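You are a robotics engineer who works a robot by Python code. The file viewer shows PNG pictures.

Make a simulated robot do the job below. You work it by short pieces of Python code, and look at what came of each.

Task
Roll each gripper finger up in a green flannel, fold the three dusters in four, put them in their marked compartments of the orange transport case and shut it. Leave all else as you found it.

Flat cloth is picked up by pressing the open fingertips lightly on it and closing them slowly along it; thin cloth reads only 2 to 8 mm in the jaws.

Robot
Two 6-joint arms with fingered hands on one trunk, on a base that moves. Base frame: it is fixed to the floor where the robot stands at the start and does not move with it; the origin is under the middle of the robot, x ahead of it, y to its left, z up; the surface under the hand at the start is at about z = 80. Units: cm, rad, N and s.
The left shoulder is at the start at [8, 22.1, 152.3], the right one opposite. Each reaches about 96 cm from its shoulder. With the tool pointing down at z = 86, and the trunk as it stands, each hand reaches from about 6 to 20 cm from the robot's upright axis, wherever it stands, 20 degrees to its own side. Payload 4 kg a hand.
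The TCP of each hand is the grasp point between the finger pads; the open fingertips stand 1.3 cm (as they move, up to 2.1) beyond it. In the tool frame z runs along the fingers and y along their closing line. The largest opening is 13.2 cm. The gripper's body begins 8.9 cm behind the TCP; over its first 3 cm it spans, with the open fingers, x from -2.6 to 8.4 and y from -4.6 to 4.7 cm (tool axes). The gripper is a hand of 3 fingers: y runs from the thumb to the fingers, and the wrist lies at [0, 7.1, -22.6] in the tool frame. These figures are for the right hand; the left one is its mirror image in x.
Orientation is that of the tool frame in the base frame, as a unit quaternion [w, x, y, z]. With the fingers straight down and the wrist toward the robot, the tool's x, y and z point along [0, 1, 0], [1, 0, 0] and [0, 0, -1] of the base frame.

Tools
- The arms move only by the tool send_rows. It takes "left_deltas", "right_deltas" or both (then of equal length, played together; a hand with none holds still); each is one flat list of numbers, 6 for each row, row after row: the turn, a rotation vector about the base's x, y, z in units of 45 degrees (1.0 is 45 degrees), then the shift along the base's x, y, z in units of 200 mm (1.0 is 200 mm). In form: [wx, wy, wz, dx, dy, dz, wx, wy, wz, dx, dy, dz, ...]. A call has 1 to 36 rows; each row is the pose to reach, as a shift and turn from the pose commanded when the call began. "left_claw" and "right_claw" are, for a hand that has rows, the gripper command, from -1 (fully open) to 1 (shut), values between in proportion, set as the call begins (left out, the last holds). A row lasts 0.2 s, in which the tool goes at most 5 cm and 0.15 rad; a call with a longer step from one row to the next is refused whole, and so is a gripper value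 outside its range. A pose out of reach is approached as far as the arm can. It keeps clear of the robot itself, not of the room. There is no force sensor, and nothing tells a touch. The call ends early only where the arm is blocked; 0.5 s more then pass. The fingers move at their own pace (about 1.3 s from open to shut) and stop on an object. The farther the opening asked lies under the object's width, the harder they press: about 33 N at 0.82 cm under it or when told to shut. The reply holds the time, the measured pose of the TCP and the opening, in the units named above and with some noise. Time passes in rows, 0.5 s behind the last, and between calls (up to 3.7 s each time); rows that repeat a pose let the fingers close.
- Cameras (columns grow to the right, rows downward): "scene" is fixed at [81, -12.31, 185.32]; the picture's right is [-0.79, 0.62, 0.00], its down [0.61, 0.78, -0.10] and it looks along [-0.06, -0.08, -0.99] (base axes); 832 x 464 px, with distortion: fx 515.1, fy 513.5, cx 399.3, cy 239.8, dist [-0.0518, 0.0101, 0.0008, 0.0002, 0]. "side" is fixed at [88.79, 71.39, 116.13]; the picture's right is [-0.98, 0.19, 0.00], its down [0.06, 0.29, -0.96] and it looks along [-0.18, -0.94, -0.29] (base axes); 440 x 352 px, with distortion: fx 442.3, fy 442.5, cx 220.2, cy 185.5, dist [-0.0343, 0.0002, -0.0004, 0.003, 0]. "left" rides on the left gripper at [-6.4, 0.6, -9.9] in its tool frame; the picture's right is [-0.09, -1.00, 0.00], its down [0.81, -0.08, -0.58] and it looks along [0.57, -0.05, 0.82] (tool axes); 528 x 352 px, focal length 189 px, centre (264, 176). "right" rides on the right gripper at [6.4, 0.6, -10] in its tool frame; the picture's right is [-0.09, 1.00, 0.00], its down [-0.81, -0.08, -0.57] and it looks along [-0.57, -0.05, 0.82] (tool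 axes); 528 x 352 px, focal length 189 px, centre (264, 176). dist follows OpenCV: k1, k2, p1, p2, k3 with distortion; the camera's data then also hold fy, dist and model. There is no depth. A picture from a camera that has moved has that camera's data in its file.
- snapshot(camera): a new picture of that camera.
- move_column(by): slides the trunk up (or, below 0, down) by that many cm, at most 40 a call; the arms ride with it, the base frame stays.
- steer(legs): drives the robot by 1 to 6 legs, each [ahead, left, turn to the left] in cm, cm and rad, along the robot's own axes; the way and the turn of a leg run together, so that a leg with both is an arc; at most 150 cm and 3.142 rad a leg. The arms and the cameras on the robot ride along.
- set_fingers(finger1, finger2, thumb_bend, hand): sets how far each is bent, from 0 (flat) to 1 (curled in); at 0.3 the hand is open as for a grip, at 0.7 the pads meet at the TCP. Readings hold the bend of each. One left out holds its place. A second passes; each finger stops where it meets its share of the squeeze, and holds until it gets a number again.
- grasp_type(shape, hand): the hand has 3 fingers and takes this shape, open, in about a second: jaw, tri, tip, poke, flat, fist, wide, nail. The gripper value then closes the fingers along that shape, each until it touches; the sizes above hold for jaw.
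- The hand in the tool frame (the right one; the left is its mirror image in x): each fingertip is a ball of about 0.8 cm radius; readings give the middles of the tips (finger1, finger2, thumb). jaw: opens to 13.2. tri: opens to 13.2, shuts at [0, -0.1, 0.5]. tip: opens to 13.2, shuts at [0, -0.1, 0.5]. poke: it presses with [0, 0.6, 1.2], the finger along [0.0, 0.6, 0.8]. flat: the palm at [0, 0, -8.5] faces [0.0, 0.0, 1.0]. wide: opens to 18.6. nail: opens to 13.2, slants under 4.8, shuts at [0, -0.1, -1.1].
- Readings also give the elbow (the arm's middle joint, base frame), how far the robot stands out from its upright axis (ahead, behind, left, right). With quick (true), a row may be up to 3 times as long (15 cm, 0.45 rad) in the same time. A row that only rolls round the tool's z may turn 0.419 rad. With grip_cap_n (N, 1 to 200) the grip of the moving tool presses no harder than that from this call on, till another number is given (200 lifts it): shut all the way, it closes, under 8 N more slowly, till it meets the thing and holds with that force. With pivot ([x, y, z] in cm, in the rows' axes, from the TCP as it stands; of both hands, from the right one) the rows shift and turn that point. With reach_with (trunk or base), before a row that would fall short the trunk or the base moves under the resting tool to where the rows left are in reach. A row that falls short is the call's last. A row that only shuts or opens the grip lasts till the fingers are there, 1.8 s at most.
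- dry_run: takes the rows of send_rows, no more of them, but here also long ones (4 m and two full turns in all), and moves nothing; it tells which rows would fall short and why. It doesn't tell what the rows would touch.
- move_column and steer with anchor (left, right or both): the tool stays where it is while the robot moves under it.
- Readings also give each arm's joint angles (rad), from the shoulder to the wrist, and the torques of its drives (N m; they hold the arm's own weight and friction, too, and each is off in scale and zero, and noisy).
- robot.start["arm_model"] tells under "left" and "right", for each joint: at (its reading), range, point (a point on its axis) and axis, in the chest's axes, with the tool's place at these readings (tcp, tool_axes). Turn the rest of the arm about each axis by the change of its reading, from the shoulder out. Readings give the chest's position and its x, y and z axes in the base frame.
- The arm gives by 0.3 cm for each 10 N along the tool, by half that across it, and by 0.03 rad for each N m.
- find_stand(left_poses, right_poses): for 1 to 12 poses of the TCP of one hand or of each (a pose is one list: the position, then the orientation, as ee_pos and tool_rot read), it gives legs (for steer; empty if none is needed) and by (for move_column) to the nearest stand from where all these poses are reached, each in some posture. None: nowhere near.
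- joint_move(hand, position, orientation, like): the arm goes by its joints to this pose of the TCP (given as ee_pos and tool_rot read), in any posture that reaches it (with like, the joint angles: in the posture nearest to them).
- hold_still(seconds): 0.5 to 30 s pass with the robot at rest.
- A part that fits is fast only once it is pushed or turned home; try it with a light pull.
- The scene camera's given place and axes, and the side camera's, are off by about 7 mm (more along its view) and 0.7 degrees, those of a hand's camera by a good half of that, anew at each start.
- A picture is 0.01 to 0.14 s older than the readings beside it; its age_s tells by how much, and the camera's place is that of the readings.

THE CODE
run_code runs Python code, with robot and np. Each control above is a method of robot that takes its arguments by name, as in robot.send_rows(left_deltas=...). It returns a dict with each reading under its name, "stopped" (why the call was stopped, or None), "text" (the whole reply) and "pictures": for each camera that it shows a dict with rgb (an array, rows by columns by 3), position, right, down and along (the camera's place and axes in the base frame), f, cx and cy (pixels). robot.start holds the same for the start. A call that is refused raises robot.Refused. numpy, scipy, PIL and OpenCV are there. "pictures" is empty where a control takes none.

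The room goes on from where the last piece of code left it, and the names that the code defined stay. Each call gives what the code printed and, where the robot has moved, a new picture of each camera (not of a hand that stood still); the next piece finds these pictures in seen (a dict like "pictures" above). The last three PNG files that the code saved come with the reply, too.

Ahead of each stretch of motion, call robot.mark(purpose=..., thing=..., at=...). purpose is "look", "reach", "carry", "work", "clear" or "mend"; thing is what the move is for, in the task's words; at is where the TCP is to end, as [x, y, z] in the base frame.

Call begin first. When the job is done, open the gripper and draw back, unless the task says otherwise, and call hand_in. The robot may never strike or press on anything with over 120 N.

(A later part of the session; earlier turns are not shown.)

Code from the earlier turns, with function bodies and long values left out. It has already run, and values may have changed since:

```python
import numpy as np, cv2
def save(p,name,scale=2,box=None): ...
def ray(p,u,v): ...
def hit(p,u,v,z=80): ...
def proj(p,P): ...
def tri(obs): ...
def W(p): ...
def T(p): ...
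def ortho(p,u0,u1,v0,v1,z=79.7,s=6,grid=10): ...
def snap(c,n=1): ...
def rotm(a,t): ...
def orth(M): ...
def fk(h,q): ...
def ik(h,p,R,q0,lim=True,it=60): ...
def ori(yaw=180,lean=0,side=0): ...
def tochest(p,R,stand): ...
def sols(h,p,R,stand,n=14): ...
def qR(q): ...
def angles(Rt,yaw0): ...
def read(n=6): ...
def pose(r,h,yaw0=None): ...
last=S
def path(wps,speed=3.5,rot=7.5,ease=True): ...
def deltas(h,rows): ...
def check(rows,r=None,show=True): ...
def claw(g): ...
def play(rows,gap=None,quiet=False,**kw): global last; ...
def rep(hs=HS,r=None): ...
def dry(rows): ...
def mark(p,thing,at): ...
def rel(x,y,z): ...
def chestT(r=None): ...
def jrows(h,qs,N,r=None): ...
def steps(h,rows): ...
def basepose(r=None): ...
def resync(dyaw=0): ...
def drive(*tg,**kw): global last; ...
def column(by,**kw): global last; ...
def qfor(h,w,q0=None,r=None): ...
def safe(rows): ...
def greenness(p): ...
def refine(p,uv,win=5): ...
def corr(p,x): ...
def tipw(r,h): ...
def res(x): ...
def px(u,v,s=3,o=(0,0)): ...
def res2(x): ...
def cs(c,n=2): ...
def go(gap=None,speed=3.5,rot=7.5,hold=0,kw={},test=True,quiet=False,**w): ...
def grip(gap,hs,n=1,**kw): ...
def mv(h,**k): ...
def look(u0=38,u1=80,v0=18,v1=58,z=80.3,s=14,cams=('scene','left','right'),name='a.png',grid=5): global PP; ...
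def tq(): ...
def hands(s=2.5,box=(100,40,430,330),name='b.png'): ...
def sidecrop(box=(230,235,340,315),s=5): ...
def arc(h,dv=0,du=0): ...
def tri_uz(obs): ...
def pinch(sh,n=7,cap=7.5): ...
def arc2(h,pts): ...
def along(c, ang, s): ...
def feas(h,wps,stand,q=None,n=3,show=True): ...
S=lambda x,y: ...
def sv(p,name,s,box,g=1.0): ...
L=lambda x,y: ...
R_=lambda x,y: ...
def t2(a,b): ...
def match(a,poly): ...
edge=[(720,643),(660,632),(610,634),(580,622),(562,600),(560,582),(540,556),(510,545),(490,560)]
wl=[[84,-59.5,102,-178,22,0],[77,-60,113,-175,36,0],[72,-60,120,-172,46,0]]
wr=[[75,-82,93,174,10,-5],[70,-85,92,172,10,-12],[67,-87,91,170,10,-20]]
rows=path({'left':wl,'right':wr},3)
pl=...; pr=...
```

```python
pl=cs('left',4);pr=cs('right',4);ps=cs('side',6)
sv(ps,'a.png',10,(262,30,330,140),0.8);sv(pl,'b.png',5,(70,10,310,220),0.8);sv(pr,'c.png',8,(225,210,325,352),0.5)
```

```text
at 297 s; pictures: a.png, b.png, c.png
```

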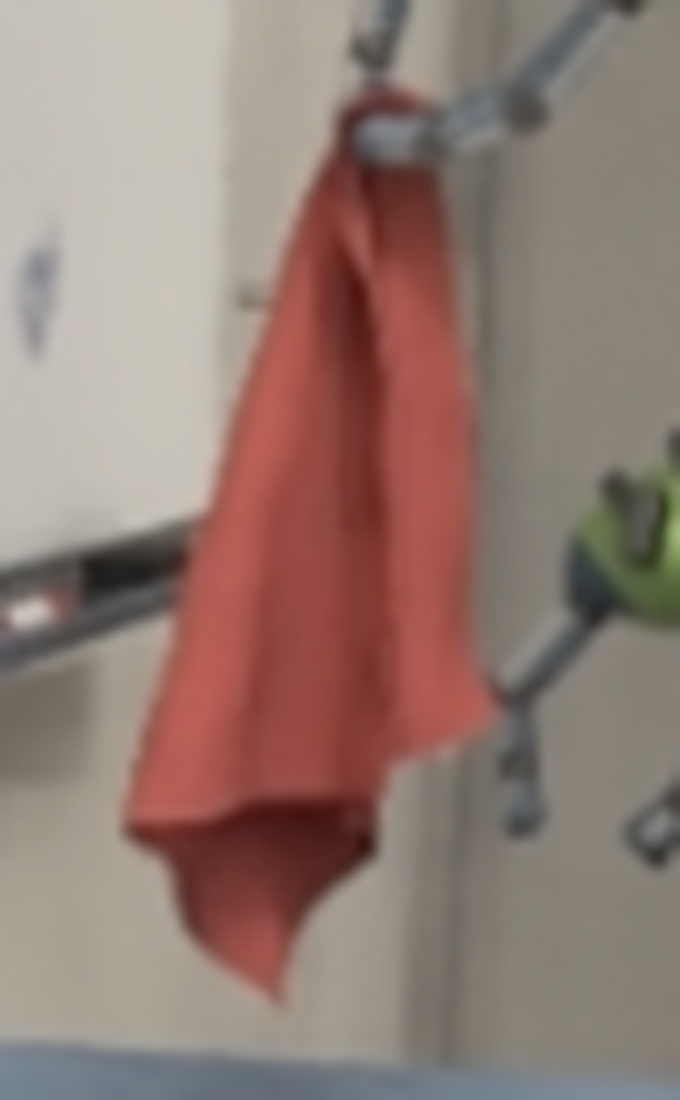

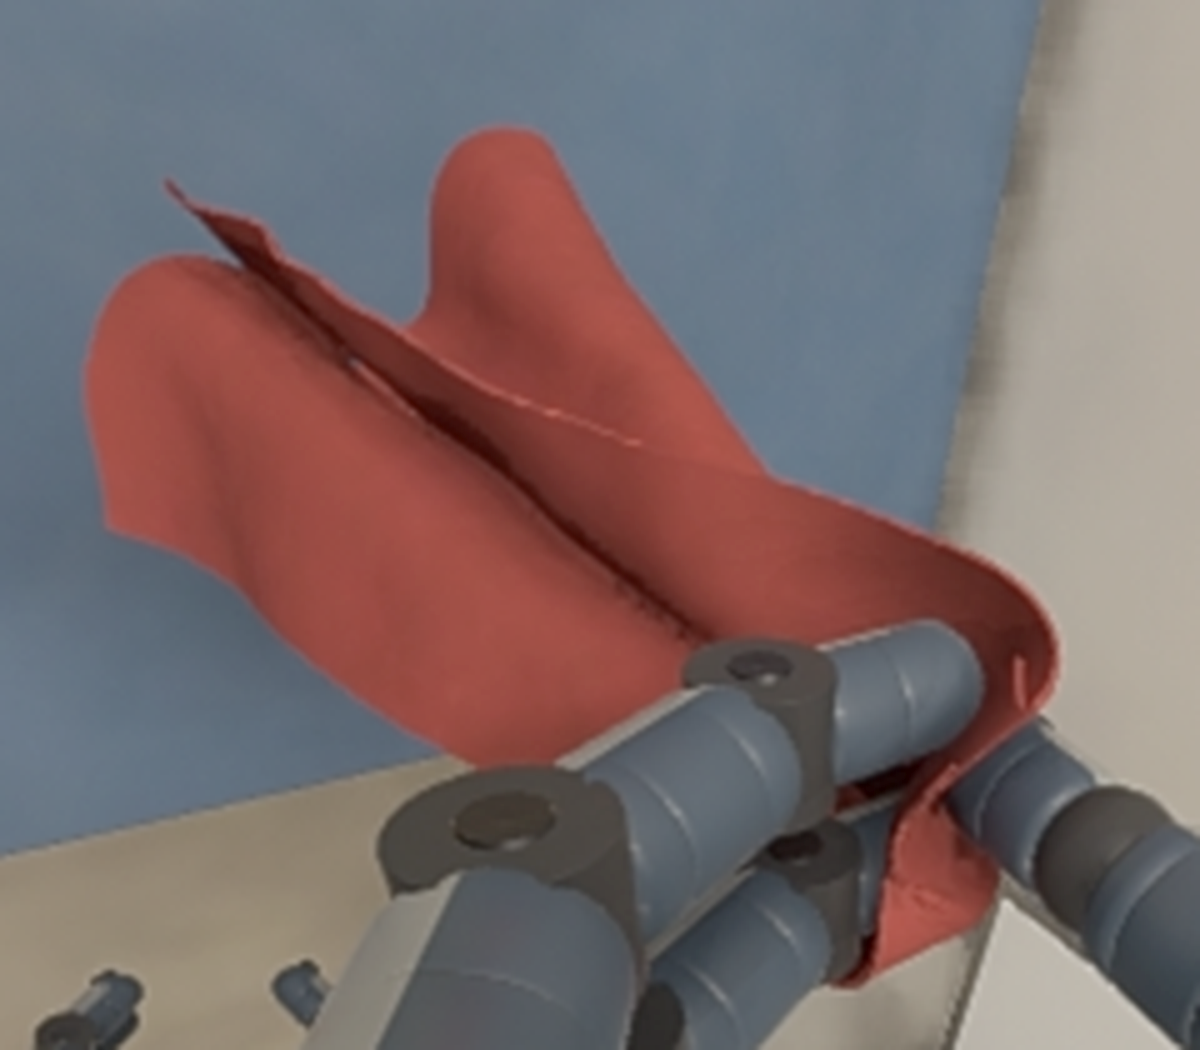

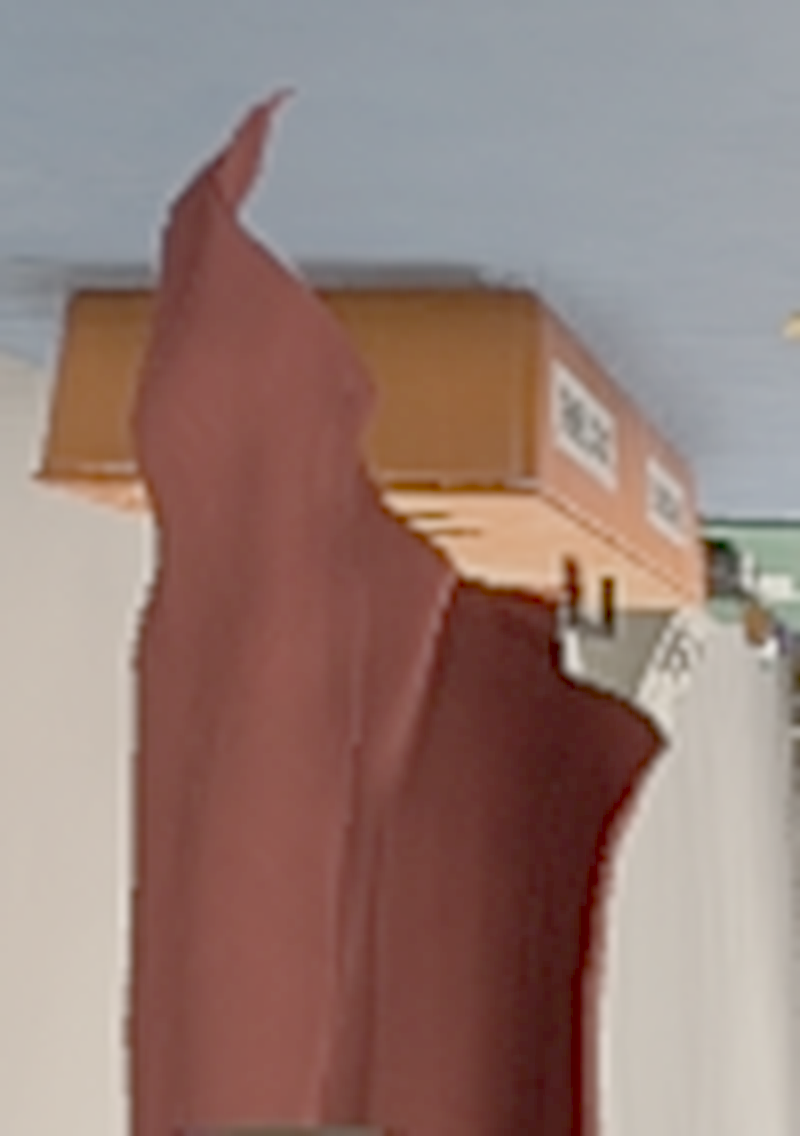

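```python
L=lambda x,y:(pl,*px(x,y,5,(70,10)));R_=lambda x,y:(pr,*px(x,y,8,(225,210)));S=lambda x,y:(ps,*px(x,y,10,(262,30)))
def t3(*o):
    X,e=tri(list(o));return T(X),e
print('Y l+s',t3(L(108,525),S(503,712)));print('Y l+r',t3(L(108,525),R_(668,740)));print('Y r+s',t3(S(503,712),R_(668,740)))
print('X l+s',t3(L(168,183),S(503,712)),t3(L(168,183),S(385,765)));print('X l+r',t3(L(168,183),R_(668,740)),t3(L(168,183),R_(555,600)),t3(L(168,183),R_(455,575)))
print('low',t3(S(280,1005),R_(290,90)))
print('far flute',t3(L(510,128),S(125,830)))
print('near flute',t3(L(150,260),S(385,765)),t3(L(150,260),R_(555,600)),t3(L(90,370),R_(668,740)),t3(L(90,370),S(503,712)))
print(T(pl['position']),T(pr['position']))
```

```text
Y l+s (array([ 67.16, -64.84,  98.08]), [0.07, 0.07])
Y l+r (array([ 67.16, -64.99,  97.76]), [0.02, 0.02])
Y r+s (array([ 67.22, -65.09,  97.91]), [0.16, 0.16])
X l+s (array([ 67.68, -57.89,  99.11]), [1.67, 1.67]) (array([ 70.1 , -58.02,  96.66]), [0.22, 0.22])
X l+r (array([ 68.81, -57.75,  97.93]), [0.79, 0.79]) (array([ 70.23, -58.26,  95.34]), [0.07, 0.07]) (array([ 71.38, -58.6 ,  94.77]), [1.1, 1.1])
low (array([ 75.25, -64.8 ,  86.07]), [0.23, 0.23])
far flute (array([ 79.16, -55.84,  93.91]), [0.51, 0.51])
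near flute (array([ 69.96, -59.53,  96.43]), [0.65, 0.65]) (array([ 69.76, -59.89,  95.41]), [0.25, 0.25]) (array([ 67.58, -61.61,  97.76]), [0.0, 0.0]) (array([ 67.06, -61.46,  98.48]), [0.42, 0.42])
[ 63.66 -53.73 125.89] [ 63.43 -96.35  97.77]
at 297 s; pictures: none, as the robot has not moved
```

```python
def zax(w):return ori(*w[3:])[:,2]
g=np.array([67.6,-62.9,100.3,180,0,-58.])
pre=g.copy();pre[:3]-=6.5*zax(g)
for yw,ln in ((180,0),(172,0),(180,10),(165,10)):
    a=pre.copy();a[3]=yw;a[4]=ln;b=g.copy();b[3]=yw;b[4]=ln
    rows=path({'right':[[67,-79,98,174,5,-42],a,b]},3);print(yw,ln);check(rows)
print(pre,zax(g))
```

```text
180 0
right 11 rows; err 0.0 at 1 qmin [  -5.    3.    0.  111.   19.  -80. -168.] qmax [  12.   11.    0.  118.   45.  -66. -149.] maxstep 5.0 elbow zmin 97.8 wrist umax 60.5
172 0
right 11 rows; err 0.0 at 1 qmin [  -6.    3.    0.  112.   19.  -80. -169.] qmax [  12.   11.    0.  118.   40.  -70. -140.] maxstep 6.0 elbow zmin 97.8 wrist umax 60.6
180 10
right 11 rows; err 0.0 at 1 qmin [  -8.    3.    0.  117.   19.  -80. -168.] qmax [  12.    7.    0.  121.   40.  -56. -144.] maxstep 6.0 elbow zmin 97.8 wrist umax 58.0
165 10
right 11 rows; err 0.0 at 1 qmin [  -9.    3.    0.  117.   19.  -80. -169.] qmax [  12.    7.    0.  122.   35.  -65. -126.] maxstep 8.0 elbow zmin 97.9 wrist umax 58.0
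[ 67.6  -68.41 103.74 180.     0.   -58.  ] [ 0.    0.85 -0.53]
at 297 s; pictures: none, as the robot has not moved
```

```python
mark('reach','red duster: second corner',g)
go(right=[[67,-79,98,176,4,-42],pre],gap=3.2,speed=3)
pl=cs('left',4);pr=cs('right',4);ps=cs('side',6)
sv(ps,'a.png',8,(262,30,360,140),0.8);sv(pl,'b.png',4,(40,10,310,250),0.8);sv(pr,'c.png',3,(100,20,450,352),0.5)
print([T(x) for x in tipw(last,'right')])
```

```text
right at [ 67.64 -68.66 103.77 179.84   0.04 -57.93] err [ 0.04 -0.25  0.03 -0.16  0.04  0.07] gap 3.14 q [   3.   10.    0.  116.   45.  -75. -150.]
[array([ 65.25, -68.73, 102.46]), array([ 65.17, -67.56, 104.57]), array([ 70.17, -68.28, 103.56])]
at 299 s; pictures: scene, right, side, a.png, b.png, c.png
```

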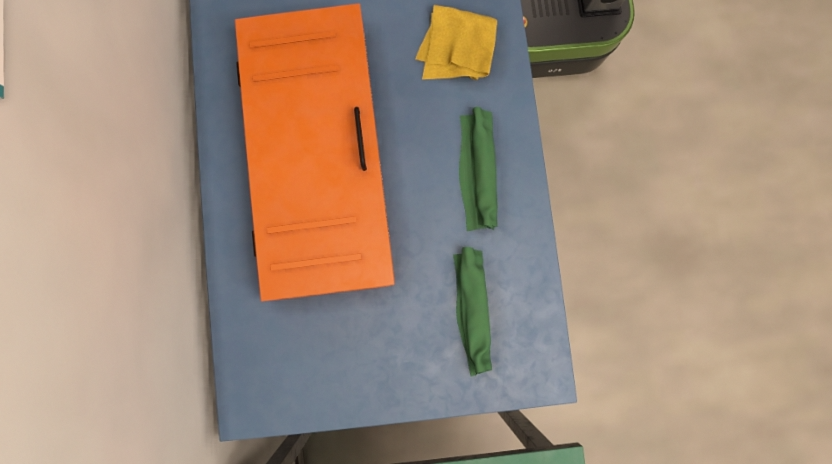

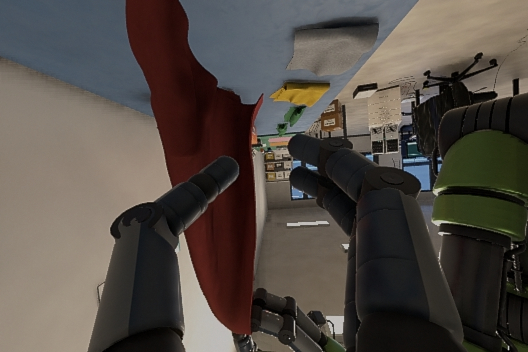

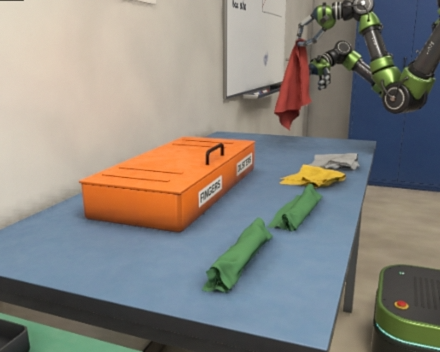

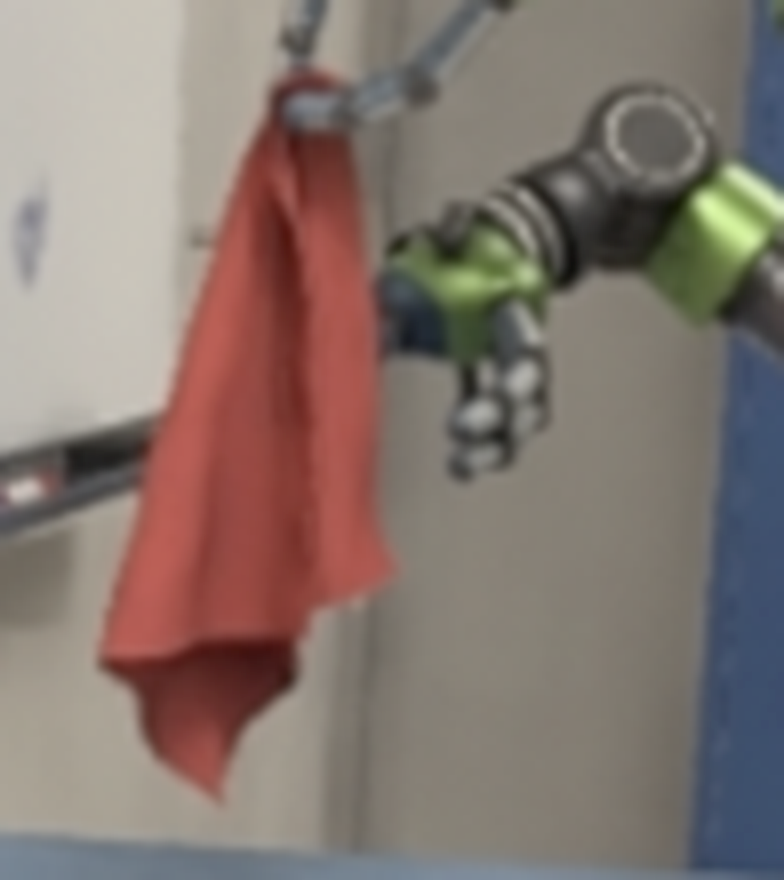

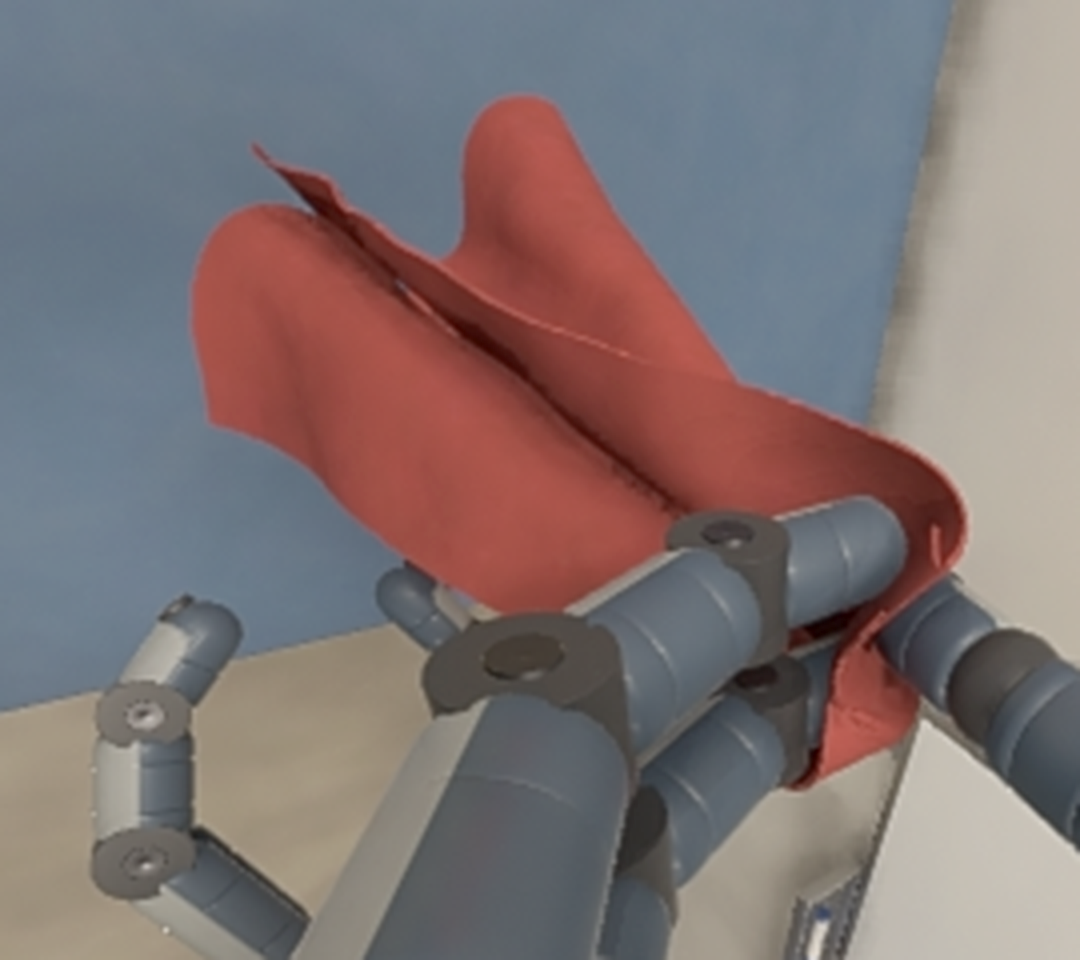

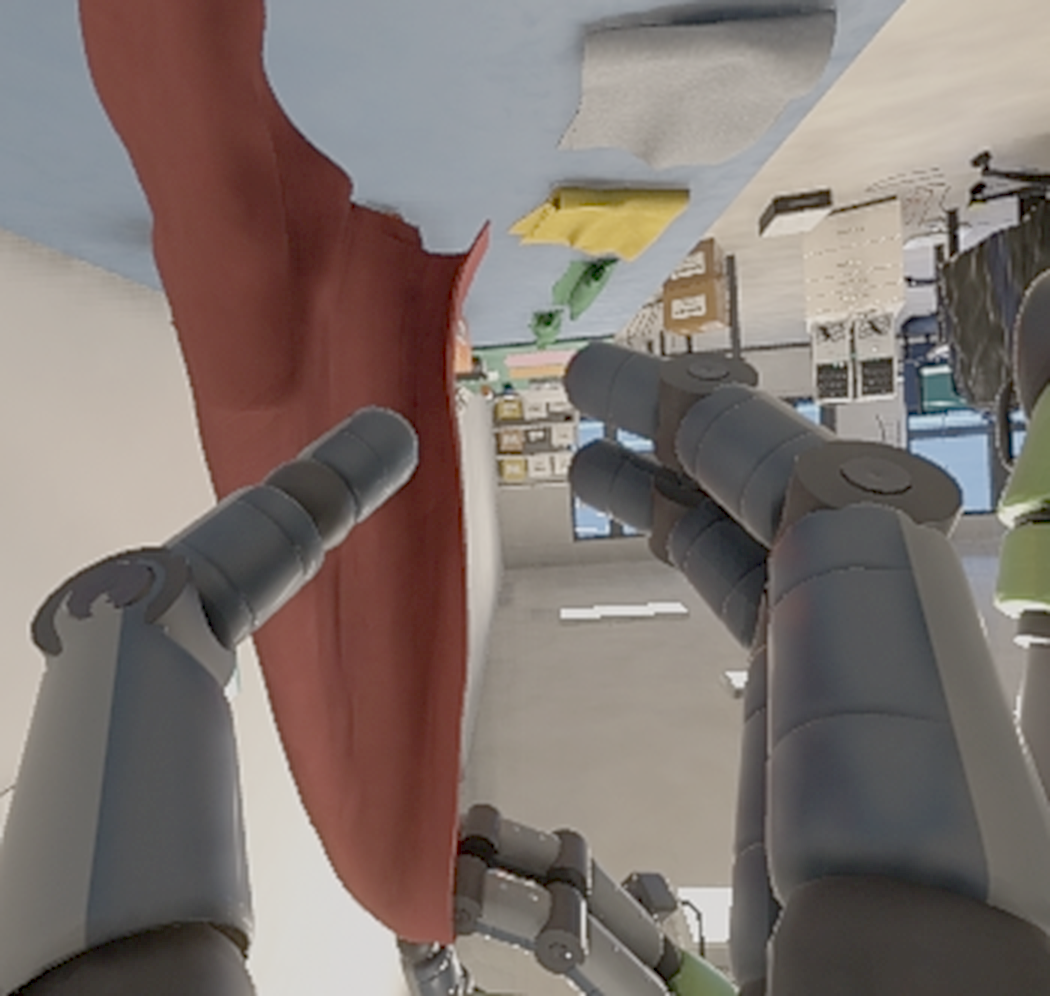

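```python
go(right=[mv('right',u=68.0,v=-66,z=102.2),mv('right',u=68.05,v=-62.5,z=100.1)],speed=[2,1.5])
pr=cs('right',4);sv(pr,'a.png',3,(100,20,450,352),0.5)
grip(0,['right'],n=4,grip_cap_n=14)
pl=cs('left',4);pr=cs('right',4)
sv(pl,'b.png',4,(40,10,310,250),0.8);sv(pr,'c.png',3,(100,20,450,352),0.5)
```

```text
right at [ 68.22 -62.66  99.96 179.84   0.04 -57.93] err [ 0.17 -0.16 -0.14 -0.16  0.04  0.07] gap 3.14 q [  -6.    8.    0.  111.   40.  -66. -149.]
right at [ 68.23 -62.66  99.98 179.92   0.06 -58.07] err [ 0.18 -0.16 -0.12 -0.08  0.06 -0.07] gap 0.0 q [  -6.    8.    0.  111.   40.  -66. -149.]
at 305 s; pictures: scene, right, side, a.png, b.png, c.png
```

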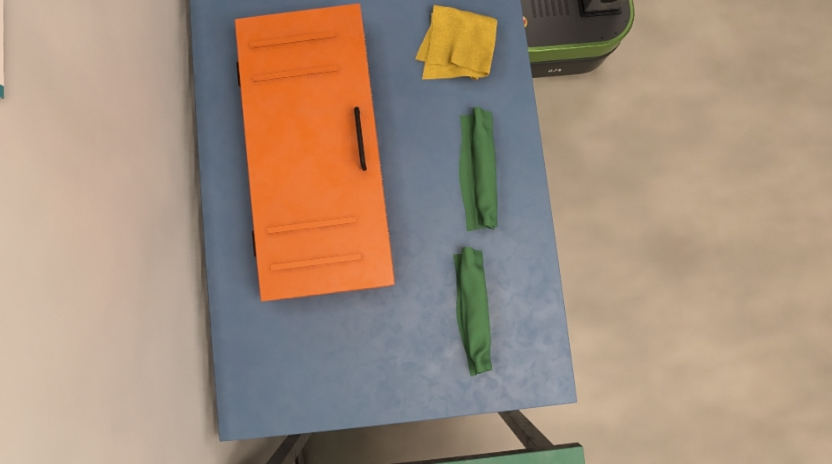

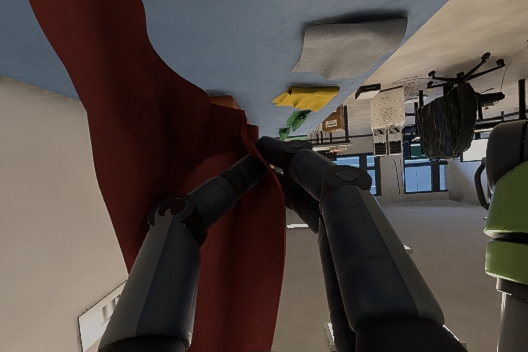

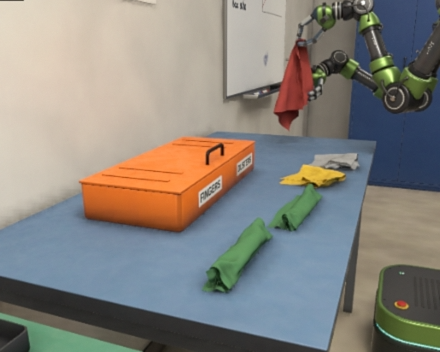

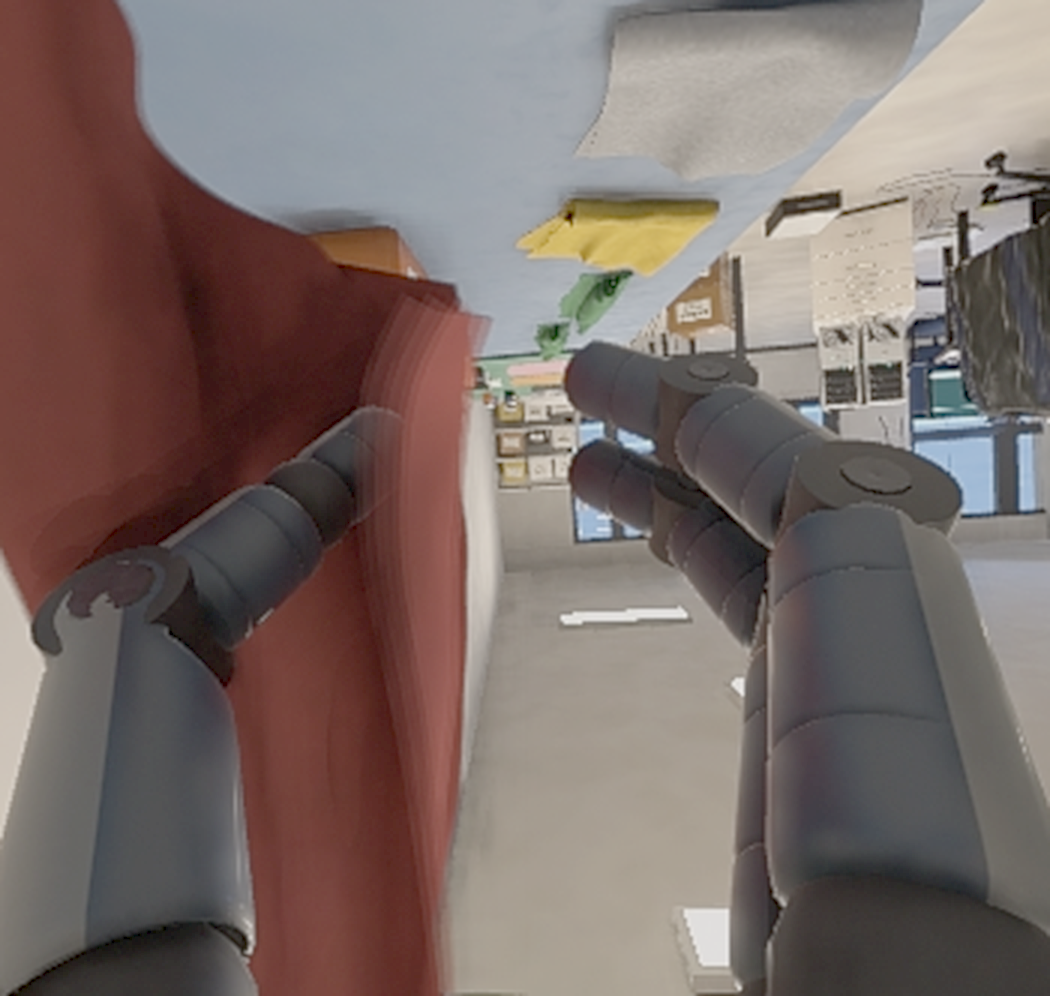

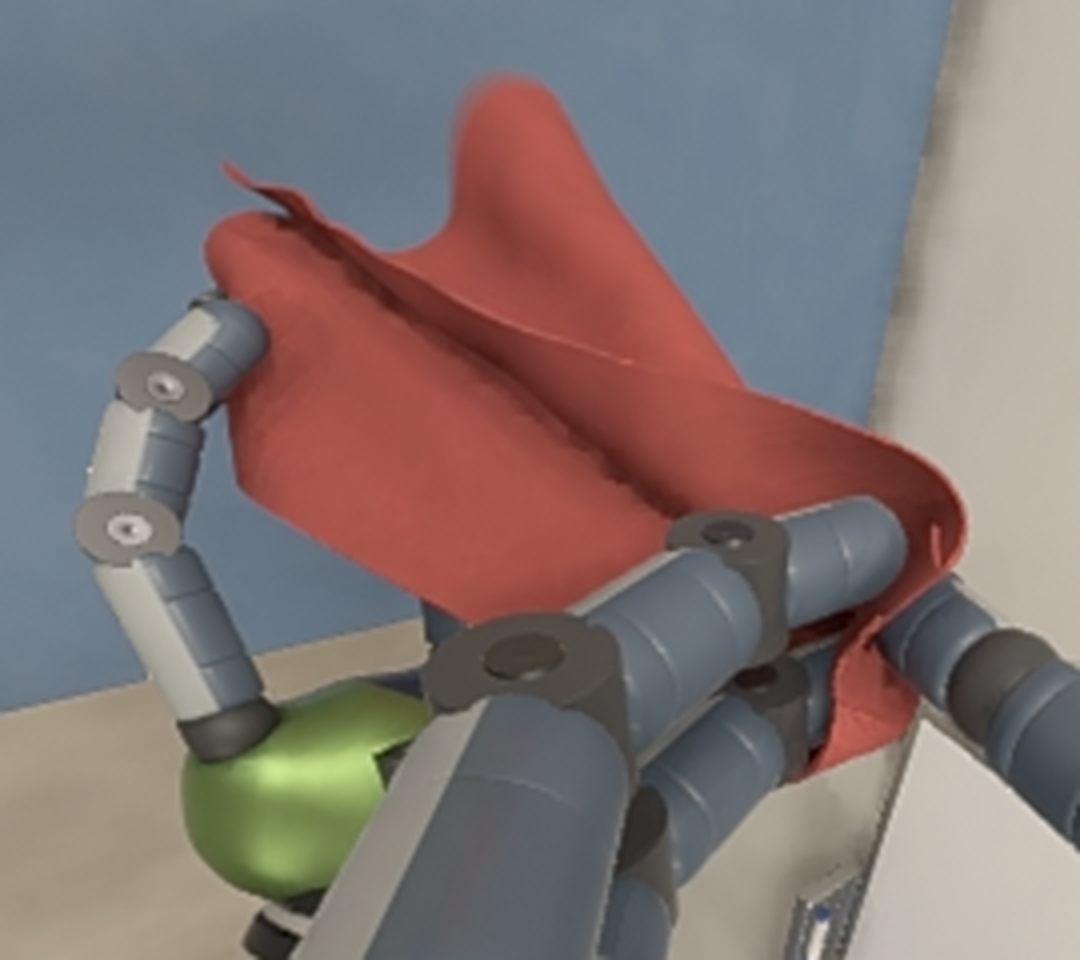

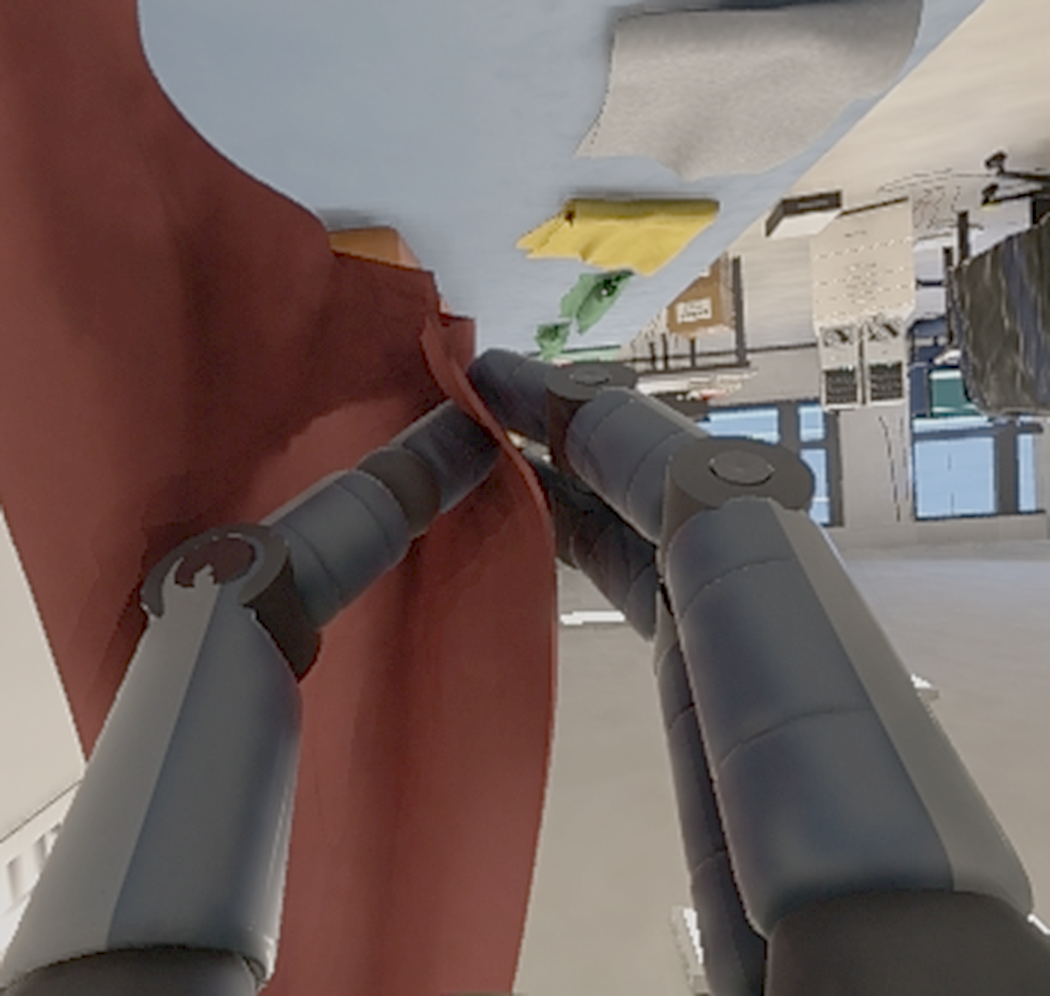

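```python
wl=[];wr=[]
for f in (0.25,0.5,0.75,1):
    l=np.array([72+3*f,-60+3.0*f,120-6*f**2,-172-3*f,46-8*f,0])
    phi=np.radians(8+82*f);d=np.array([-3.9*(1-f),0,0]);r=np.sqrt(19.4**2-d[0]**2)
    wl.append(l);wr.append(np.r_[l[:3]+d+[0,-r*np.sin(phi),-r*np.cos(phi)],180-5*f,36*f,-58+52*f])
rows=path({'left':wl,'right':wr},2.6);check(rows);print(np.linalg.norm(rows['left'][:,:3]-rows['right'][:,:3],axis=1))
if safe(rows):
    mark('work','red duster: spread by two corners',wr[-1])
    play(rows)
    pl=cs('left',4);pr=cs('right',4);ps=cs('side',6)
    sv(ps,'a.png',8,(250,30,360,150),0.8);sv(pl,'b.png',2.5,(0,0,528,352),0.8);sv(pr,'c.png',2.5,(0,0,528,352),0.6)
```

```text
left 11 rows; err 0.02 at 8 qmin [ -32.   20.    0.  125.  -38.  -75. -161.] qmax [ -24.   23.    0.  131.  -28.  -72. -158.] maxstep 1.0 elbow zmin 101.3 wrist umax 55.6
right 11 rows; err 0.0 at 9 qmin [ -13.    9.    0.  112.  -15.  -78. -163.] qmax [  -4.   19.    0.  129.   37.  -67. -148.] maxstep 6.0 elbow zmin 98.6 wrist umax 60.7
wrist dist min 19.7
[20.18 19.74 19.45 19.36 19.38 19.4  19.46 19.44 19.23 19.27 19.4 ]
left at [  74.99  -57.08  113.96 -174.79   38.27   -0.  ] err [-0.01 -0.08 -0.04  0.21  0.27 -0.  ] gap 0.0 q [ -25.   20.    0.  126.  -29.  -72. -161.]
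right at [ 75.04 -76.39 114.1  175.1   36.05  -6.27] err [ 0.04  0.01  0.1   0.1   0.05 -0.27] gap 0.0 q [ -13.   19.    0.  130.  -15.  -74. -163.]
at 310 s; pictures: scene, right, left, side, a.png, b.png, c.png
```

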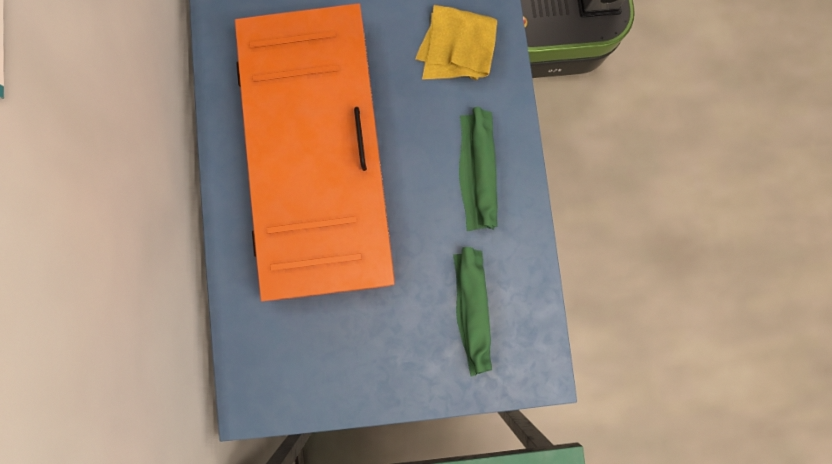

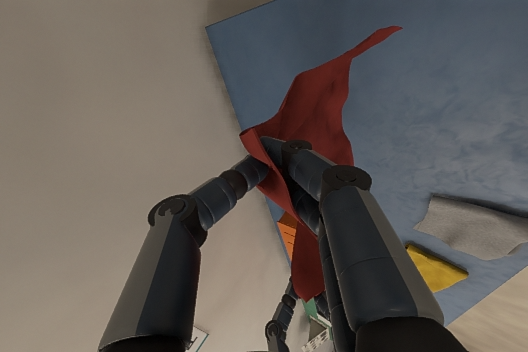

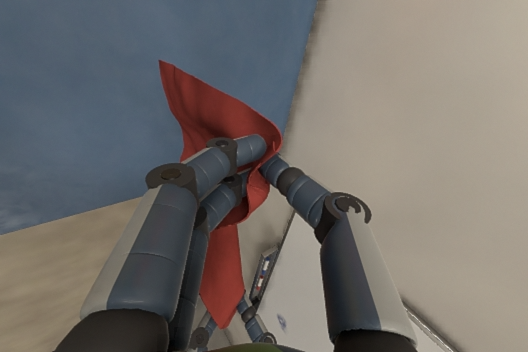

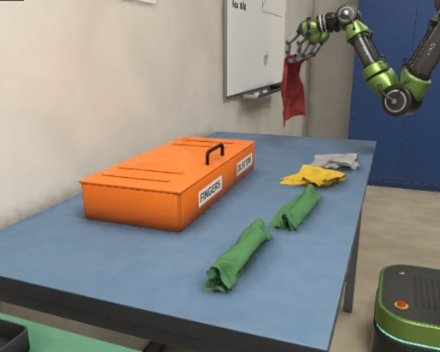

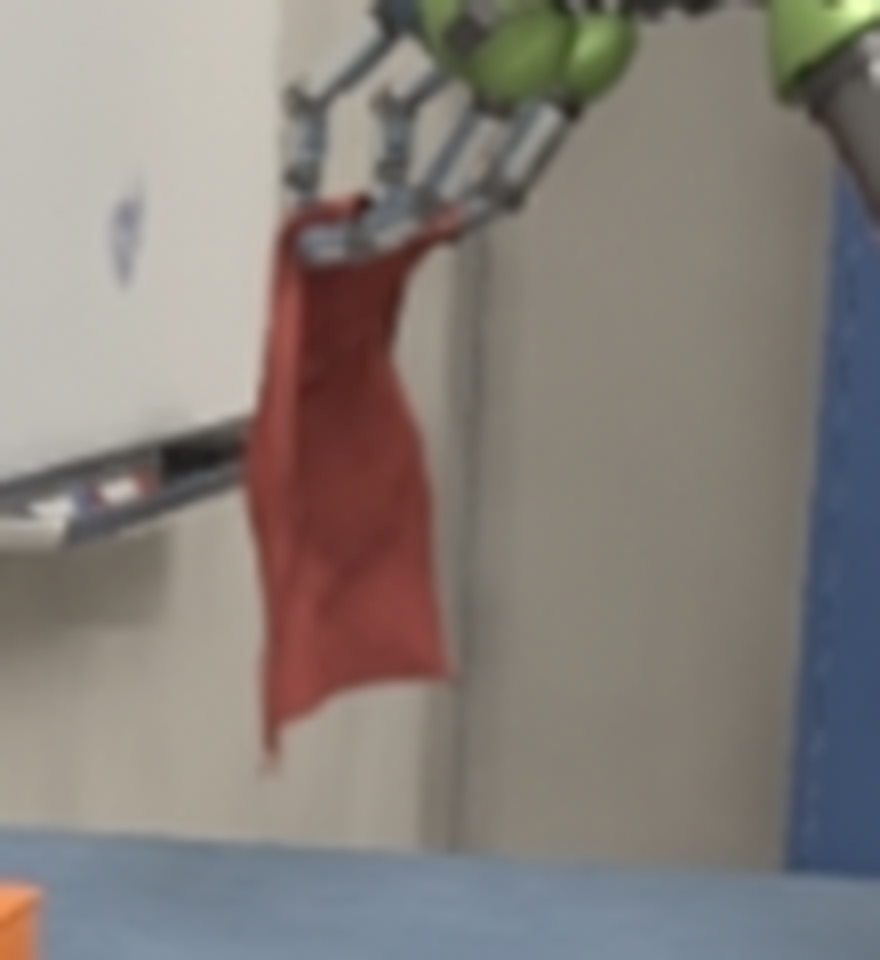

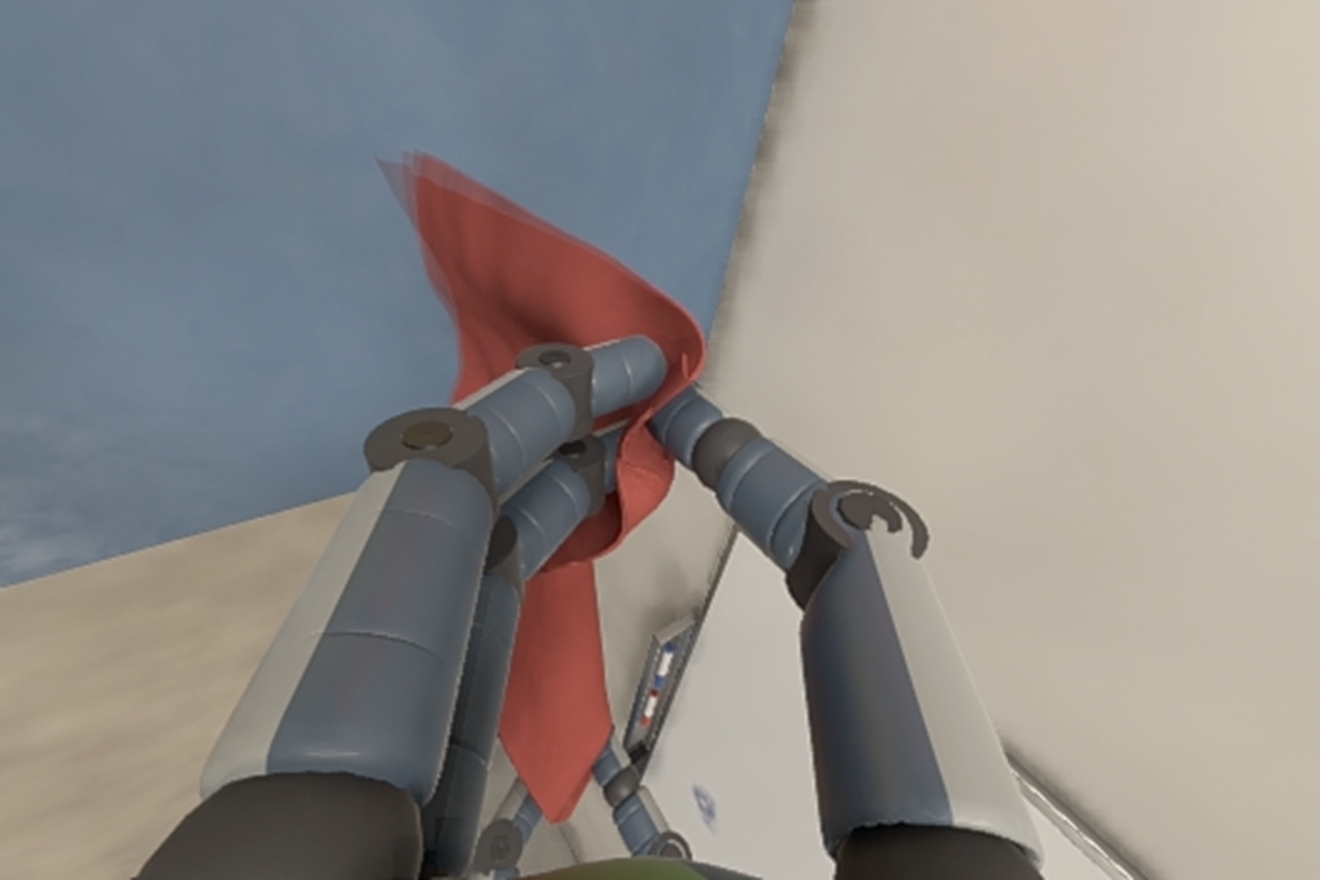

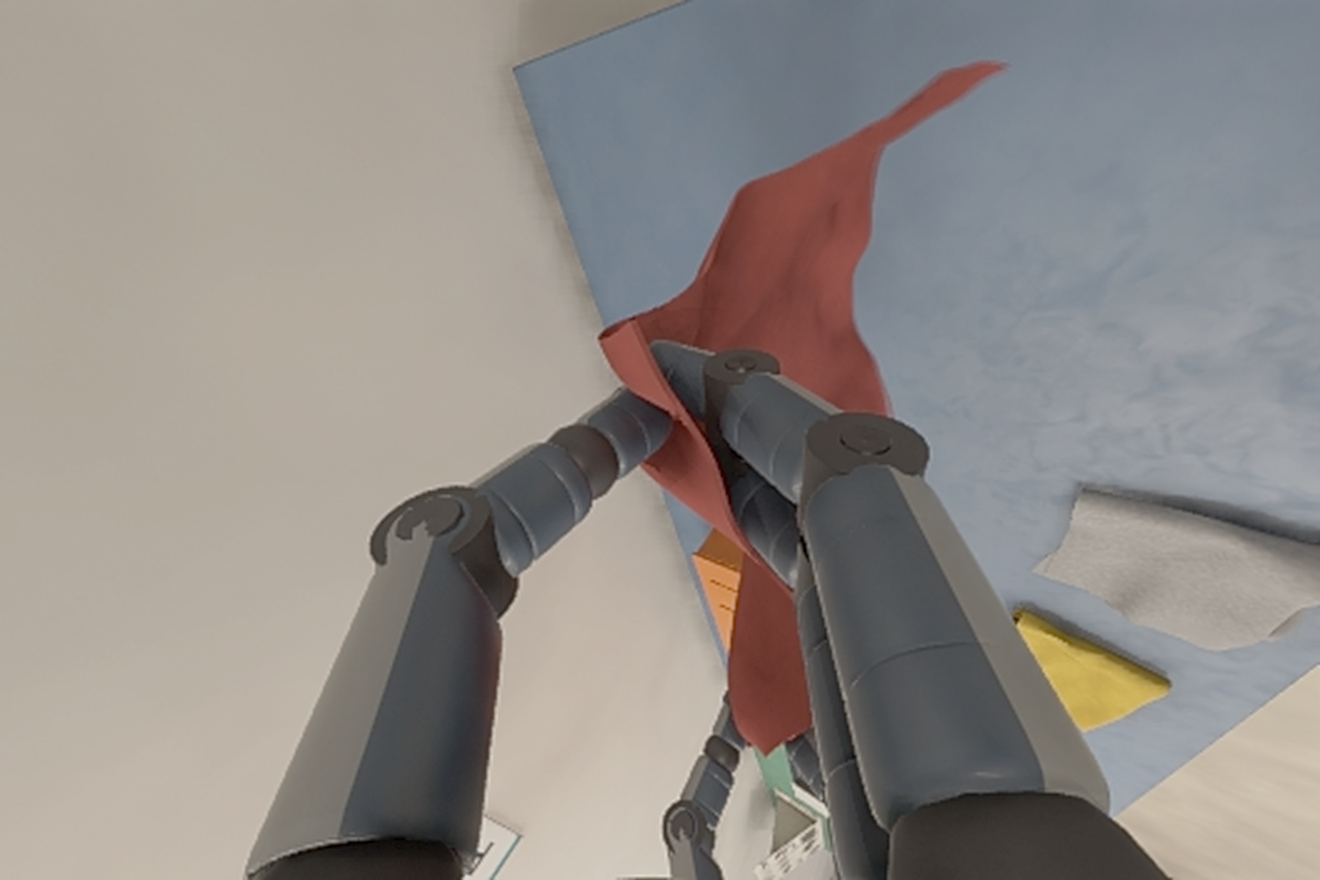

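```python
pl=cs('left',4);pr=cs('right',4);ps=cs('side',6)
sv(ps,'a.png',8,(250,30,360,150),0.8);sv(pl,'b.png',2.5,(0,0,528,352),0.8);sv(pr,'c.png',2.5,(0,0,528,352),0.6)
```

```text
at 310 s; pictures: a.png, b.png, c.png
```

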